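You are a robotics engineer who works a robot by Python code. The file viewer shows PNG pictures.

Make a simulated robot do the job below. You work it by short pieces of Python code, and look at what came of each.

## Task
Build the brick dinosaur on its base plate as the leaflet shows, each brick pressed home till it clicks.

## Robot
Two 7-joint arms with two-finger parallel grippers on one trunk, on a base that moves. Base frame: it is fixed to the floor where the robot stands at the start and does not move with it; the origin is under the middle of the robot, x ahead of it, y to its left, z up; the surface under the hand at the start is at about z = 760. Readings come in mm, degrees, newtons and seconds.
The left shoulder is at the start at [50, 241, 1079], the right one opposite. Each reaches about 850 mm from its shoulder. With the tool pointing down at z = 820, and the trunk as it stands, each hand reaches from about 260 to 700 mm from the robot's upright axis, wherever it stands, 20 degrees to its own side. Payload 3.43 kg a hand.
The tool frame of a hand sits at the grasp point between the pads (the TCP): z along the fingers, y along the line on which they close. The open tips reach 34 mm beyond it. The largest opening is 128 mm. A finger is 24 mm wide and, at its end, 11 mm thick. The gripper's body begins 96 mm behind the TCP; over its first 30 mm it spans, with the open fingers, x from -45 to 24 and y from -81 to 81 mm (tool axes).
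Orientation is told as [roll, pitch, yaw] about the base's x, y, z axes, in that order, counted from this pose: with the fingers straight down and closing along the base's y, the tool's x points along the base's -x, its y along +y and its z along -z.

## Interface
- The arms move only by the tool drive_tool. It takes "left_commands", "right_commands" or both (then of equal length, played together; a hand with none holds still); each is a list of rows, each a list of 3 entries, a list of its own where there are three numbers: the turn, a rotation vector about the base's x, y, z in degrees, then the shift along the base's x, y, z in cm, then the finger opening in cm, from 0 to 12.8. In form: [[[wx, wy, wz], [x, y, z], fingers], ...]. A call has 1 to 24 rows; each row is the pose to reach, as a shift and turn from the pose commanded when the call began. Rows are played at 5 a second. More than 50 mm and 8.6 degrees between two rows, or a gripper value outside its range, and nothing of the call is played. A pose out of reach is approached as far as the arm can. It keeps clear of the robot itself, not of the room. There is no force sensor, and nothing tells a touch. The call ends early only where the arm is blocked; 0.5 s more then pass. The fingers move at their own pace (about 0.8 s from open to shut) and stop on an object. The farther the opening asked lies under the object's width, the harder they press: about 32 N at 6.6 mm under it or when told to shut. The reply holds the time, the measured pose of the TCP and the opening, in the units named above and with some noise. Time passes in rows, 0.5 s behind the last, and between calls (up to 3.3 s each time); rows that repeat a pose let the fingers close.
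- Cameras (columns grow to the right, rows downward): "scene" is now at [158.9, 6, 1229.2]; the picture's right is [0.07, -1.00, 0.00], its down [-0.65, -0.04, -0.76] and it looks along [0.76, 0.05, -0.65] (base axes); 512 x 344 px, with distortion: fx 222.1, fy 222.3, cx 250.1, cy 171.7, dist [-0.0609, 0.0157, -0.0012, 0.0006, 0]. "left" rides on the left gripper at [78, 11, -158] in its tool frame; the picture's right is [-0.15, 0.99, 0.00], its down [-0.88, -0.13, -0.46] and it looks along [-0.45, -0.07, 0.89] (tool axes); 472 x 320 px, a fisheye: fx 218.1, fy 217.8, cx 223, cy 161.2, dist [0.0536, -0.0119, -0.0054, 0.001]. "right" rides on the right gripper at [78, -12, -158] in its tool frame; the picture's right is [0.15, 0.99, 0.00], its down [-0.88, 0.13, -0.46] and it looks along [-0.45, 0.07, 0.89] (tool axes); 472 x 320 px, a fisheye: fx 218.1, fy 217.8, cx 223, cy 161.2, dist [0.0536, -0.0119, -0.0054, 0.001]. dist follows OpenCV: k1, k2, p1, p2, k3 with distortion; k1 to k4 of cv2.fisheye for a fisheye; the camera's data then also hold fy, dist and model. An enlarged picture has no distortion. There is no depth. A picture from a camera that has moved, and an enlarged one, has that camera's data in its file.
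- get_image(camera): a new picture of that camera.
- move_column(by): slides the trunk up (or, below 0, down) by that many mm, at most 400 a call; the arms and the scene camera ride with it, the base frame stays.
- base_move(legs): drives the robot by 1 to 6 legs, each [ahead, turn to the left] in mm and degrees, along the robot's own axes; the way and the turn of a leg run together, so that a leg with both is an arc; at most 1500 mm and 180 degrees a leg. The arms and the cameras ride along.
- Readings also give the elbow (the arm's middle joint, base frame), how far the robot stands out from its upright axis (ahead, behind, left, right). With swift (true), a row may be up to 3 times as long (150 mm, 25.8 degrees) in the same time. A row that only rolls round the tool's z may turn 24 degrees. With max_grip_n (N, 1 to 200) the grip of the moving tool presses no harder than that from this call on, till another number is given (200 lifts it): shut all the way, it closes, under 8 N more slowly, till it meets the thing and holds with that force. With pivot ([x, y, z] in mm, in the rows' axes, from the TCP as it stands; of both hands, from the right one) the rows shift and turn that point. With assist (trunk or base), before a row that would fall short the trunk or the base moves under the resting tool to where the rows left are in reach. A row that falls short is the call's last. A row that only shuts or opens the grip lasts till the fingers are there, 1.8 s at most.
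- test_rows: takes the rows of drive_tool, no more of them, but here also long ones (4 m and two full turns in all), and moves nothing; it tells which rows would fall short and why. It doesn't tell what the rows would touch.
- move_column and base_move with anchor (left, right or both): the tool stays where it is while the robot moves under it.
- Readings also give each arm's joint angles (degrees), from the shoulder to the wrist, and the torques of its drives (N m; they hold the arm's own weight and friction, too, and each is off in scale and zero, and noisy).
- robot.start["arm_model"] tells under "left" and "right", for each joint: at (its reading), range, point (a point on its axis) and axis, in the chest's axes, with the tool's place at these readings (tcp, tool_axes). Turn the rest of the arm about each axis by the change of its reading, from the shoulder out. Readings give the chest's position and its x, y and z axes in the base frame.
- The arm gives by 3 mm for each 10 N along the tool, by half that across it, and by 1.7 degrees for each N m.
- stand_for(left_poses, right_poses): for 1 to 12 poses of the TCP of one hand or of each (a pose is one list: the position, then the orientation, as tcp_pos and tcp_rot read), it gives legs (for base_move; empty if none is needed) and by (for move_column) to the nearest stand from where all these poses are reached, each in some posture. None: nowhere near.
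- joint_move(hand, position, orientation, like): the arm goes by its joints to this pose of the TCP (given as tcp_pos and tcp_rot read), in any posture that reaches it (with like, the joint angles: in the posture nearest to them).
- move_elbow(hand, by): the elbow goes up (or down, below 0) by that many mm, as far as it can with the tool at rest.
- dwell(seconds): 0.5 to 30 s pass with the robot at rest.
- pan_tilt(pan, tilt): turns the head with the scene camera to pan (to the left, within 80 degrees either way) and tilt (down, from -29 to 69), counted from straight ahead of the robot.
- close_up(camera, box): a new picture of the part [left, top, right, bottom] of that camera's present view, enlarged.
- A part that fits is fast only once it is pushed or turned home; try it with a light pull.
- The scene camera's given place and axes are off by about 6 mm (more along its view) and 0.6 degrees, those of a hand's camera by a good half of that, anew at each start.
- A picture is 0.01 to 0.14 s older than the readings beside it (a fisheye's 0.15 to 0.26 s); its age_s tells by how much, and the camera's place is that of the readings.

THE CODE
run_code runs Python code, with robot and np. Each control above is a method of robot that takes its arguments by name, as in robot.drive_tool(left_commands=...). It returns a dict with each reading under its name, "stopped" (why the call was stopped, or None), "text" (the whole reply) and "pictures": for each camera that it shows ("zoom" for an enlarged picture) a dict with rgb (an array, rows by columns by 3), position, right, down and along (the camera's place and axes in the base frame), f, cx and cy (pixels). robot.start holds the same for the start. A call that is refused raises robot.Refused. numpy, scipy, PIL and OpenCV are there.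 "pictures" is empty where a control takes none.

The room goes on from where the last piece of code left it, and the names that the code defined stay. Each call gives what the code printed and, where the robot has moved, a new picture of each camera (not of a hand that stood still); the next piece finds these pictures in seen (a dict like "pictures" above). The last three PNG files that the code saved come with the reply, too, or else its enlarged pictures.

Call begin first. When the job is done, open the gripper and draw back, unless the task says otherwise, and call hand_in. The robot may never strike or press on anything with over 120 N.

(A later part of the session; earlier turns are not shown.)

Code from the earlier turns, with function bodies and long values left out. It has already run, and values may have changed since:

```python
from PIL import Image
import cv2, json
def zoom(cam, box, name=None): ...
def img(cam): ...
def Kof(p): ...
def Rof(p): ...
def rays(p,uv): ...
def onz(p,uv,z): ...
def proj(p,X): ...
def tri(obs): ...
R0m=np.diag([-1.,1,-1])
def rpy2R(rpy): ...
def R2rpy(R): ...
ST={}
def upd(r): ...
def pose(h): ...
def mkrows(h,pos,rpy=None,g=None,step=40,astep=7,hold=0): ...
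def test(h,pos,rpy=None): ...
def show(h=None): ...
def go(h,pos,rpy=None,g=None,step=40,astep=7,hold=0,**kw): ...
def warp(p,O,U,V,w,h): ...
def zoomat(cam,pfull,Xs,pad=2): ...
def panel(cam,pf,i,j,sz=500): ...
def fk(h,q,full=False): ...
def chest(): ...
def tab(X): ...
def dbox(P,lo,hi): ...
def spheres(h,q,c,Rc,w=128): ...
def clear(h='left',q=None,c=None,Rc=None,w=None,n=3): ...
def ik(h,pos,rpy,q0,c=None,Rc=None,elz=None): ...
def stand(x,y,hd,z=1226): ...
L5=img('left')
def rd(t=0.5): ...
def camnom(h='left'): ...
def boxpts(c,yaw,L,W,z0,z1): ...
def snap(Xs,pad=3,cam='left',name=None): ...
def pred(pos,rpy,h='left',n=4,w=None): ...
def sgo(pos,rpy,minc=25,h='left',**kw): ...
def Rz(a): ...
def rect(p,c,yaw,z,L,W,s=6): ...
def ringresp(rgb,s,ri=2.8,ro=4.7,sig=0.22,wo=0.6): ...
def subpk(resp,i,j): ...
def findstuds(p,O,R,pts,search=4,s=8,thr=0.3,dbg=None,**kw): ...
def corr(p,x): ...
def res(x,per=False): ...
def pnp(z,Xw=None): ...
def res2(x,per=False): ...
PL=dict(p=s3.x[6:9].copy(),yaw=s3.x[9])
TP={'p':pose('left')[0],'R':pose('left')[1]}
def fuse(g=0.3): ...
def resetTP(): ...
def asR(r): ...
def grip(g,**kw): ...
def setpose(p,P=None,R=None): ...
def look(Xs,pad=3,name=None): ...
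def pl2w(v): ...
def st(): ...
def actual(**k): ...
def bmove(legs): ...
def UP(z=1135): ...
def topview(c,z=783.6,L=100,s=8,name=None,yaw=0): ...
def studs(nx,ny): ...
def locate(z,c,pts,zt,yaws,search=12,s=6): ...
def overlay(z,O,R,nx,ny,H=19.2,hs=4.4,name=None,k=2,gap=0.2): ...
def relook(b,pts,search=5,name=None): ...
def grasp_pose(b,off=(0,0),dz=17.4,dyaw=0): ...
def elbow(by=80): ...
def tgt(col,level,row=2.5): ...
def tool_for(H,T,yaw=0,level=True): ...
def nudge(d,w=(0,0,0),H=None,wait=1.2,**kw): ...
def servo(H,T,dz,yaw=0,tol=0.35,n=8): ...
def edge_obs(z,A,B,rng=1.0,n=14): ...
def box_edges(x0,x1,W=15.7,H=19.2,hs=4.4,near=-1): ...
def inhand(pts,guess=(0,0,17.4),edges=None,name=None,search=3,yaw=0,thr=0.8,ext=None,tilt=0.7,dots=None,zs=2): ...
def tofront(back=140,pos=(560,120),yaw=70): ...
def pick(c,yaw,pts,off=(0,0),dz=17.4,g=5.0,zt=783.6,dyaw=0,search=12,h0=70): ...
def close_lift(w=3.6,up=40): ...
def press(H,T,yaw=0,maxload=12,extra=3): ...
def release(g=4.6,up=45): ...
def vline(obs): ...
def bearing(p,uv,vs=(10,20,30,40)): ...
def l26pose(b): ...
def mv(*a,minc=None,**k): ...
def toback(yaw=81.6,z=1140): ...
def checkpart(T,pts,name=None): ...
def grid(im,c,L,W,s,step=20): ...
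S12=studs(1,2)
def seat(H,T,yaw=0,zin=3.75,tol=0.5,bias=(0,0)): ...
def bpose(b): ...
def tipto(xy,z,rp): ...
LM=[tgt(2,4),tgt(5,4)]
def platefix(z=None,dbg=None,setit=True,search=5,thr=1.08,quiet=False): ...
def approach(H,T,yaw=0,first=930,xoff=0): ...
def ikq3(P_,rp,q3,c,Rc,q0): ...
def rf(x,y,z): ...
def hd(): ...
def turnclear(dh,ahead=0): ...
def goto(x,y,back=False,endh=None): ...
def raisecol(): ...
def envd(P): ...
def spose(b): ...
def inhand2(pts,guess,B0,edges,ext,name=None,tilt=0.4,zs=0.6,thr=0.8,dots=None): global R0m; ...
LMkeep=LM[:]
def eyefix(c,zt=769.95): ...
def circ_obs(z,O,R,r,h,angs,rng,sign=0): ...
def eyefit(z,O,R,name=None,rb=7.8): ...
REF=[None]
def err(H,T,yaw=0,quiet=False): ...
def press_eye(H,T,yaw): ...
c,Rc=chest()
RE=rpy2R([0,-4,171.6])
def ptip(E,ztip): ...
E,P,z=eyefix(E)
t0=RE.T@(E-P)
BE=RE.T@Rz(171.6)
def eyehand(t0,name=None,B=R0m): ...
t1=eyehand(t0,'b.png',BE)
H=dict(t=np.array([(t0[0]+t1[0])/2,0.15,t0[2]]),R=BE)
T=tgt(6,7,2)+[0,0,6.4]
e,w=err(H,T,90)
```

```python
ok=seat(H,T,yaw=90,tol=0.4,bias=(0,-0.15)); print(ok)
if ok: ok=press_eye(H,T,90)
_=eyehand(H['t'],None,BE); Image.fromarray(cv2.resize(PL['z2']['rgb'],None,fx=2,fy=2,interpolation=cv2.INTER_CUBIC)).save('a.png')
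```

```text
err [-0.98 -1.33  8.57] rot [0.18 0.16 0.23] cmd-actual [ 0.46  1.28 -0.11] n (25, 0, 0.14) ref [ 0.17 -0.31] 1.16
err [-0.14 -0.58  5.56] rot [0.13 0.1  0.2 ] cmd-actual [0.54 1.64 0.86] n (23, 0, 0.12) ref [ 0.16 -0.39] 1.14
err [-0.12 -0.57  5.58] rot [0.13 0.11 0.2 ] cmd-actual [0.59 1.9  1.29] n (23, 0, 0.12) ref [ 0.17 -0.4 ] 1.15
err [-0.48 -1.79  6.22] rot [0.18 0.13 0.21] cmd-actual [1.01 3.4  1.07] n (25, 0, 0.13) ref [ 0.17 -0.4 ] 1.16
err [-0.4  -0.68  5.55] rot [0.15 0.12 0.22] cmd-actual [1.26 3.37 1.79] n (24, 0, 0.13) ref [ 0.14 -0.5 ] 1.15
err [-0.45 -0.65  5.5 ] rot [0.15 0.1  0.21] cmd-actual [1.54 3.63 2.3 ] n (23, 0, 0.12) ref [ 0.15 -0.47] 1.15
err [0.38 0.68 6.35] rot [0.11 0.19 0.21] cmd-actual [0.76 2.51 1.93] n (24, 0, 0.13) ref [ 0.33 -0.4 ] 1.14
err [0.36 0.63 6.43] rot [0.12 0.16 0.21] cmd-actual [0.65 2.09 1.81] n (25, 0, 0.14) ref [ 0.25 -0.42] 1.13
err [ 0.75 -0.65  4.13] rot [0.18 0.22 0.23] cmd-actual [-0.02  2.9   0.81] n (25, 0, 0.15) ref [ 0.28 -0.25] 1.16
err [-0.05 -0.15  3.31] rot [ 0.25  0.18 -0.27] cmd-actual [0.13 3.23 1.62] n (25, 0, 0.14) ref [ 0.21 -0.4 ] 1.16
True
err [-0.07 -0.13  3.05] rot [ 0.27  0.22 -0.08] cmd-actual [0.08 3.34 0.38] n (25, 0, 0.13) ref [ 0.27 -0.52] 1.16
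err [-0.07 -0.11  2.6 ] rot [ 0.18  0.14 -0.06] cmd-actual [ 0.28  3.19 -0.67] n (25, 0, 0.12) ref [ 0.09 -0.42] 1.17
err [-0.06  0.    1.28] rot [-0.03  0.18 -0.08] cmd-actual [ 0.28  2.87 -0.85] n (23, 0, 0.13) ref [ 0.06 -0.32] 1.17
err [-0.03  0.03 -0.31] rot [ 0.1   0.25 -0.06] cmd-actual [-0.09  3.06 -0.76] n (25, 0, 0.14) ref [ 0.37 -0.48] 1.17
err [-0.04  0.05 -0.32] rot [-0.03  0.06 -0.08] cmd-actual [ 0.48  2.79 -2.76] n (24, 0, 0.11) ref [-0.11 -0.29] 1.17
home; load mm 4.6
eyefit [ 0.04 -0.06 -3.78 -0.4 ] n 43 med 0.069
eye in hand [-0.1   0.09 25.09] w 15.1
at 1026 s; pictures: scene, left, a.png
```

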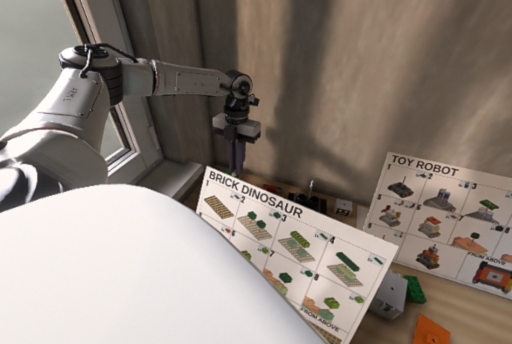

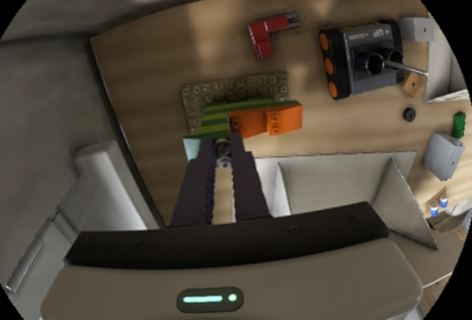

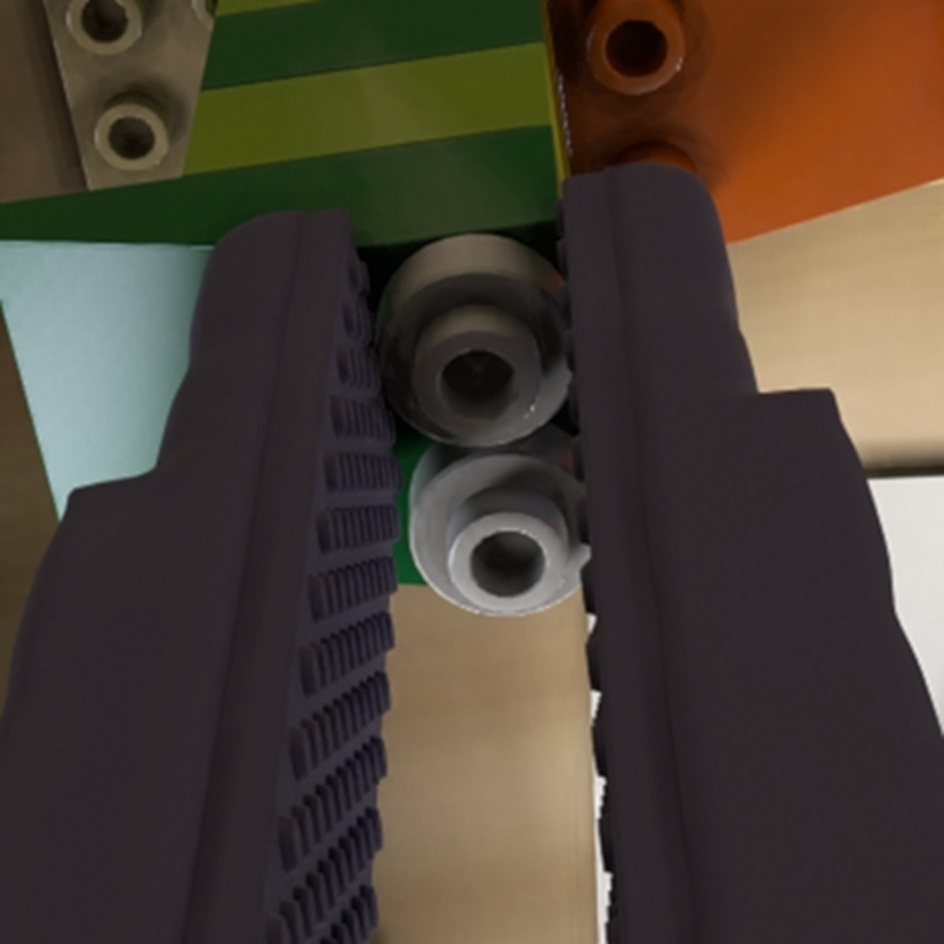

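```python
release(g=2.6); REF[0]=None
mv(([945,255,1020],None),g=12.0,fz=0,minc=12); rd(1.0)
mv(([925,250,1000],[0,-12,171.6]),fz=0,minc=12); rd(1.2); platefix(); st()
MB=boxpts(pl2w([0,0,0]),81.6,175,100,760,915)
V1=look(MB,name='a.png')
mv(([930,220,1020],[0,0,171.6]),([930,215,1020],[0,0,81.6]),([935,275,1010],None),fz=0,minc=12); rd(1.2); LM[:]=LMkeep; platefix(); st()
checkpart(tgt(6,7)+[0,0,6.4],S12); V2=look(MB,name='b.png')
```

```text
platefix n (23, 0, 0.14) lm res [] dP [ 1.82 -0.57 -0.39] dR [-0.08 -0.14 -0.12] vs reading [-0.62 -0.32 -0.41]
platefix n (22, 0, 0.13) lm res [] dP [ 1.06 -0.79  0.96] dR [-0.05  0.    0.35] vs reading [-2.04 -0.59  0.76]
TP [ 926.06  249.21 1000.96] [  0.05 -11.99 171.94] w 119.5 q [113.2, 66.7, -120.0, 76.5, -72.9, 94.0, 32.2] [(36, 'back', 'cam'), (87, 'window', 'elbow'), (115, 'wallL', 'fore')]
platefix n (30, 4, 0.14) lm res [0.12 0.1  0.61 0.55] dP [-1.83 -0.15 -1.88] dR [-0.08 -0.41 -0.07] vs reading [-2.63 -0.95 -0.08]
TP [ 933.17  274.85 1008.12] [-0.42  0.02 81.53] w 119.5 q [115.3, 78.0, -115.2, 89.5, -85.2, 89.4, -54.6] [(41, 'leaf', 'fing'), (44, 'window', 'elbow'), (92, 'back', 'body')]
part off by [-0.21 -0.03 -0.2   0.51] height if centred [-0.85] n 2 / 2 per stud [-0.6 -1.1]
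at 1040 s; pictures: scene, left, a.png, b.png
```

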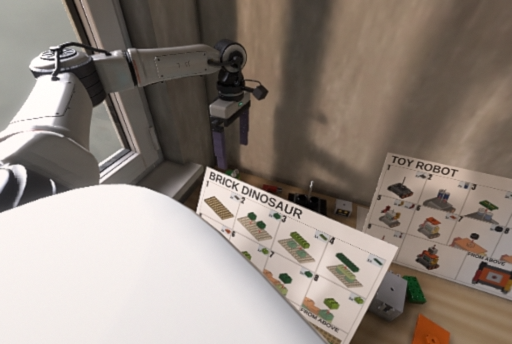

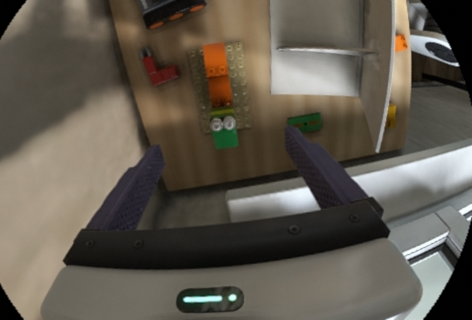

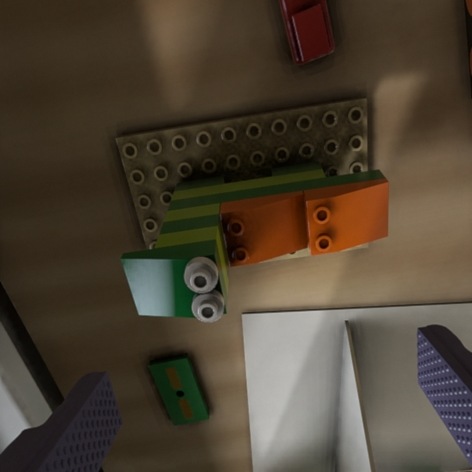

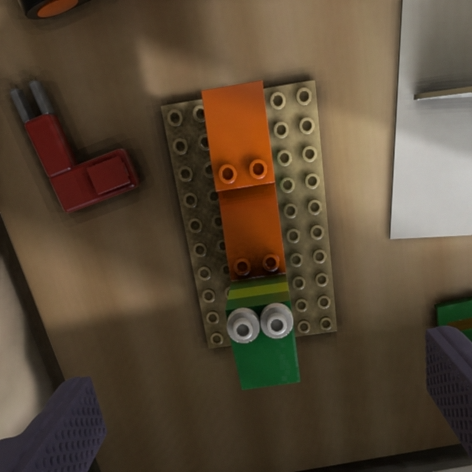

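```python
mv(([935,200,1020],None),([950,150,975],[0,-30,115]),g=12.8,fz=0.6,minc=20); rd(1.2); fuse(0.6); st()
V3=look(boxpts(pl2w([0,0,0]),81.6,165,100,760,915),2); Image.fromarray(cv2.resize(V3['rgb'][::-1,::-1],None,fx=2,fy=2,interpolation=cv2.INTER_CUBIC)).save('a.png')
V4=look(boxpts(pl2w([32,0,0]),81.6,60,40,850,918),2); Image.fromarray(cv2.resize(V4['rgb'][::-1,::-1],None,fx=2,fy=2,interpolation=cv2.INTER_CUBIC)).save('b.png')
```

```text
TP [951.52 152.24 974.34] [  0.34 -29.88 114.75] w 127.8 q [99.2, 32.2, -122.1, 48.4, -75.6, 103.7, -20.5] [(23, 'back', 'wrist'), (114, 'leaf', 'fing'), (120, 'leaf2', 'cam')]
at 1044 s; pictures: scene, left, a.png, b.png
```

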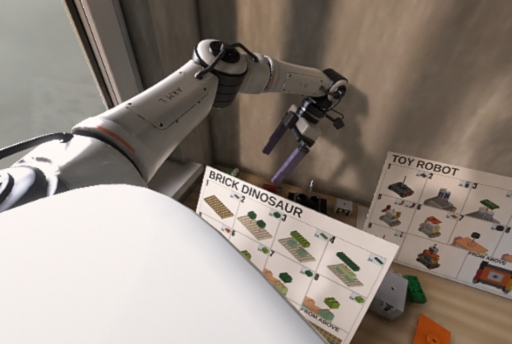

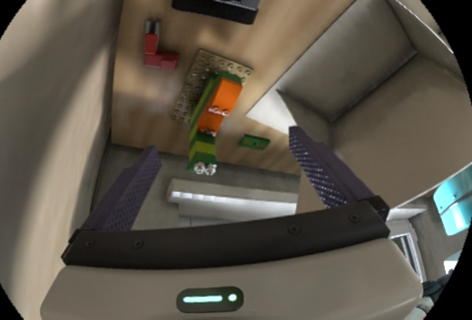

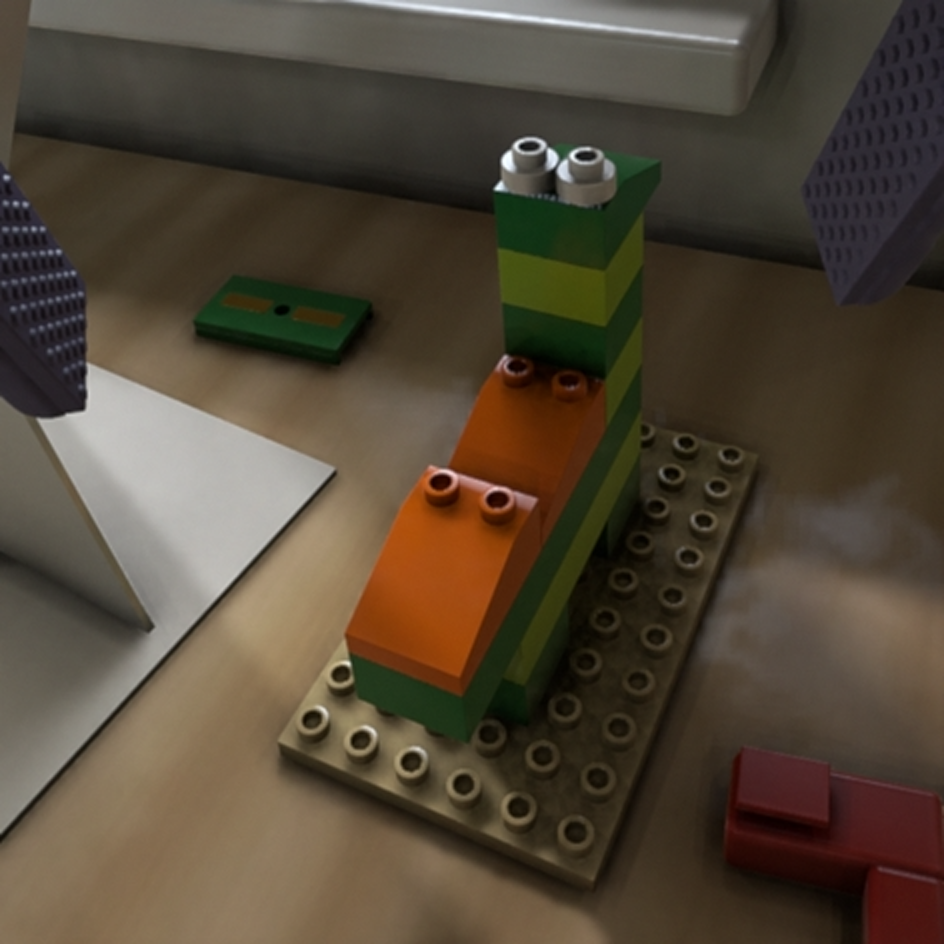

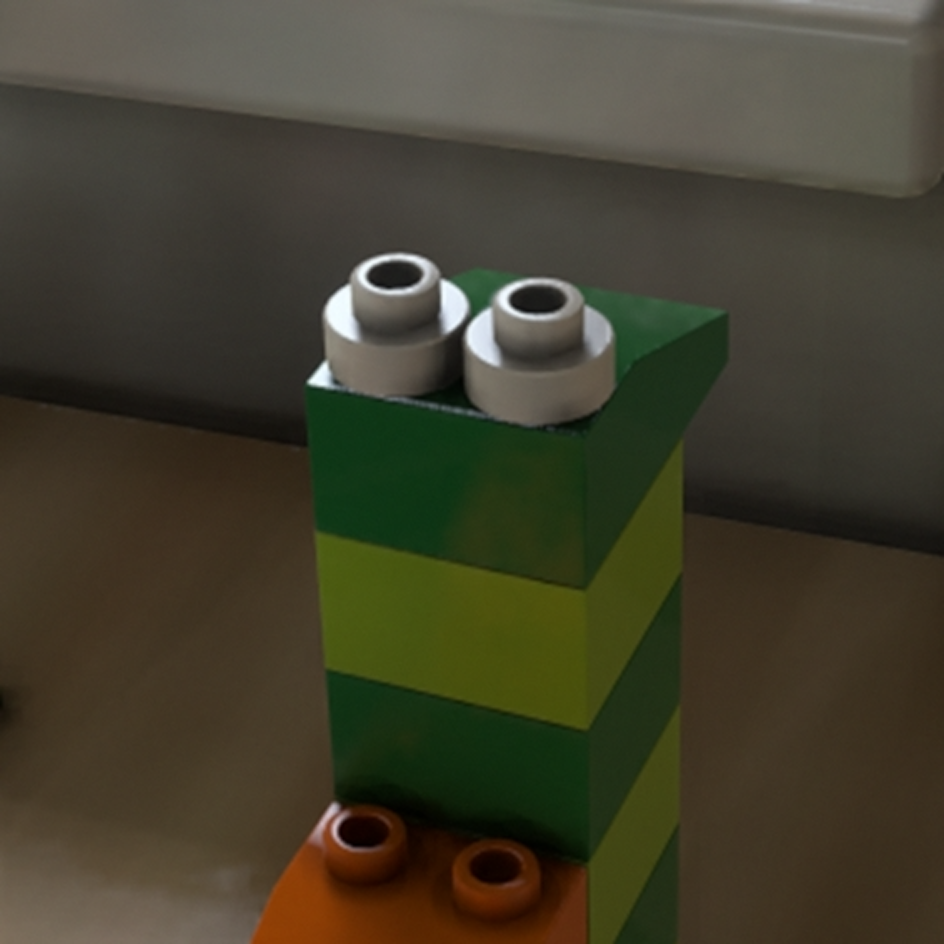

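```python
mv(([930,180,1040],[0,-5,83]),([900,150,1145],[0,0,60]),([880,150,1150],[0,0,20]),fz=0.6,minc=20); rd(1)
Lf=img('left'); Image.fromarray(np.hstack([cv2.resize(x['rgb'],None,fx=1.6,fy=1.6,interpolation=cv2.INTER_CUBIC) for x in (L5,Lf)])).save('a.png')
mv((rf(450,-20,1160),[0,0,hd()]),fz=0.6); print(turnclear(0,-100)); bmove([[-100,0]])
robot.pan_tilt(pan=25,tilt=48); rd(1); show()
```

```text
(95, 'leaf', 'fing')
base [212.2 145.3 -33.9] [(129, 'leaf', 'fing'), (170, 'handle', 'upper'), (215, 'window', 'upper')]
left [581.6, -120.4, 1160.5] [-0.1, -0.1, -33.8] w 127.8 q [117.2, 6.0, -93.9, 74.4, -63.7, 96.3, -111.0] el [630.1, 174.6, 1354.3]
right [319.3, -368.7, 1260.3] [-0.1, 0.1, -48.5] w 128.0 q [151.9, 59.9, -118.2, 93.5, -58.7, 115.2, -132.3] el [52.5, -347.5, 1359.0]
t 1056.0 base [212.2, 145.3, -33.9] chest [216.1, 145.2, 1215.3] stopped None
at 1056 s; pictures: scene, right, left, a.png
```

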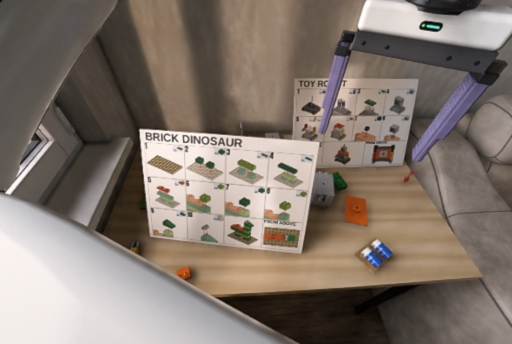

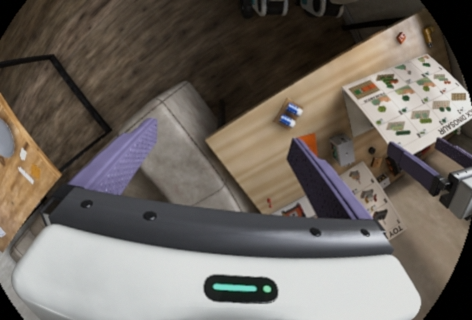

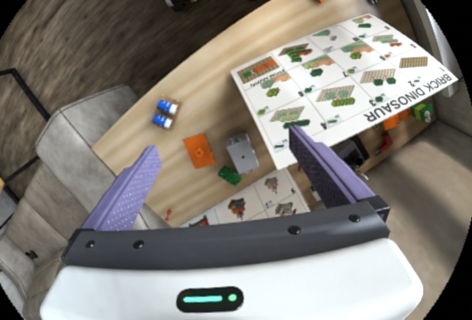

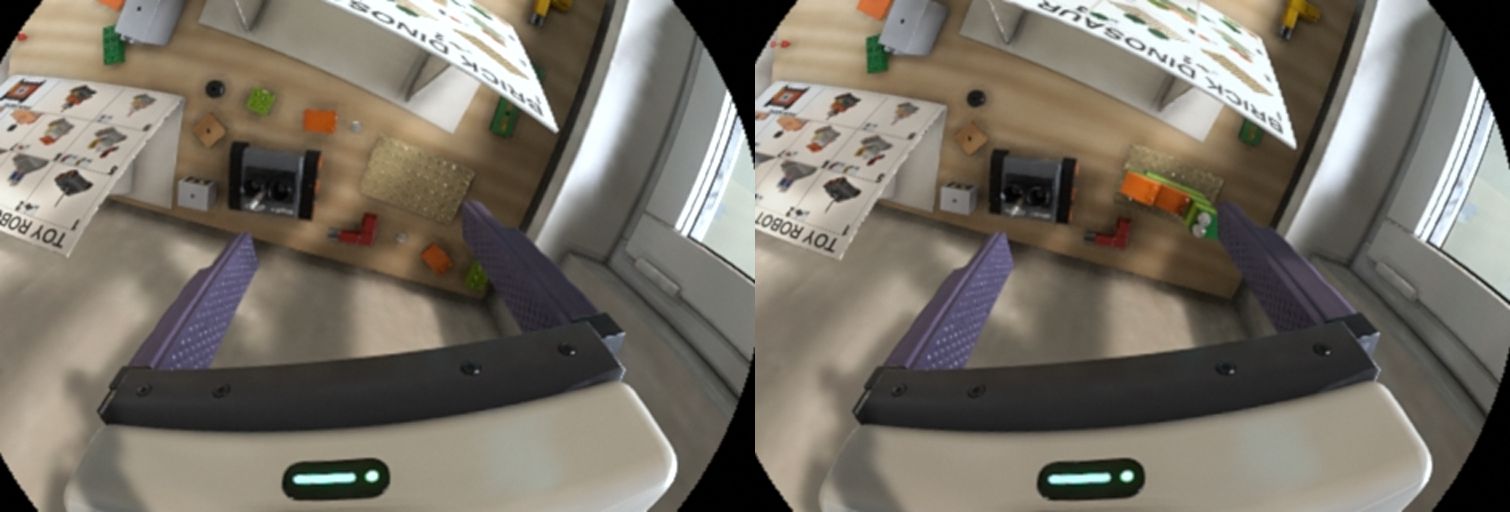

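Request:
hand_in()

```text
Handed in.
```

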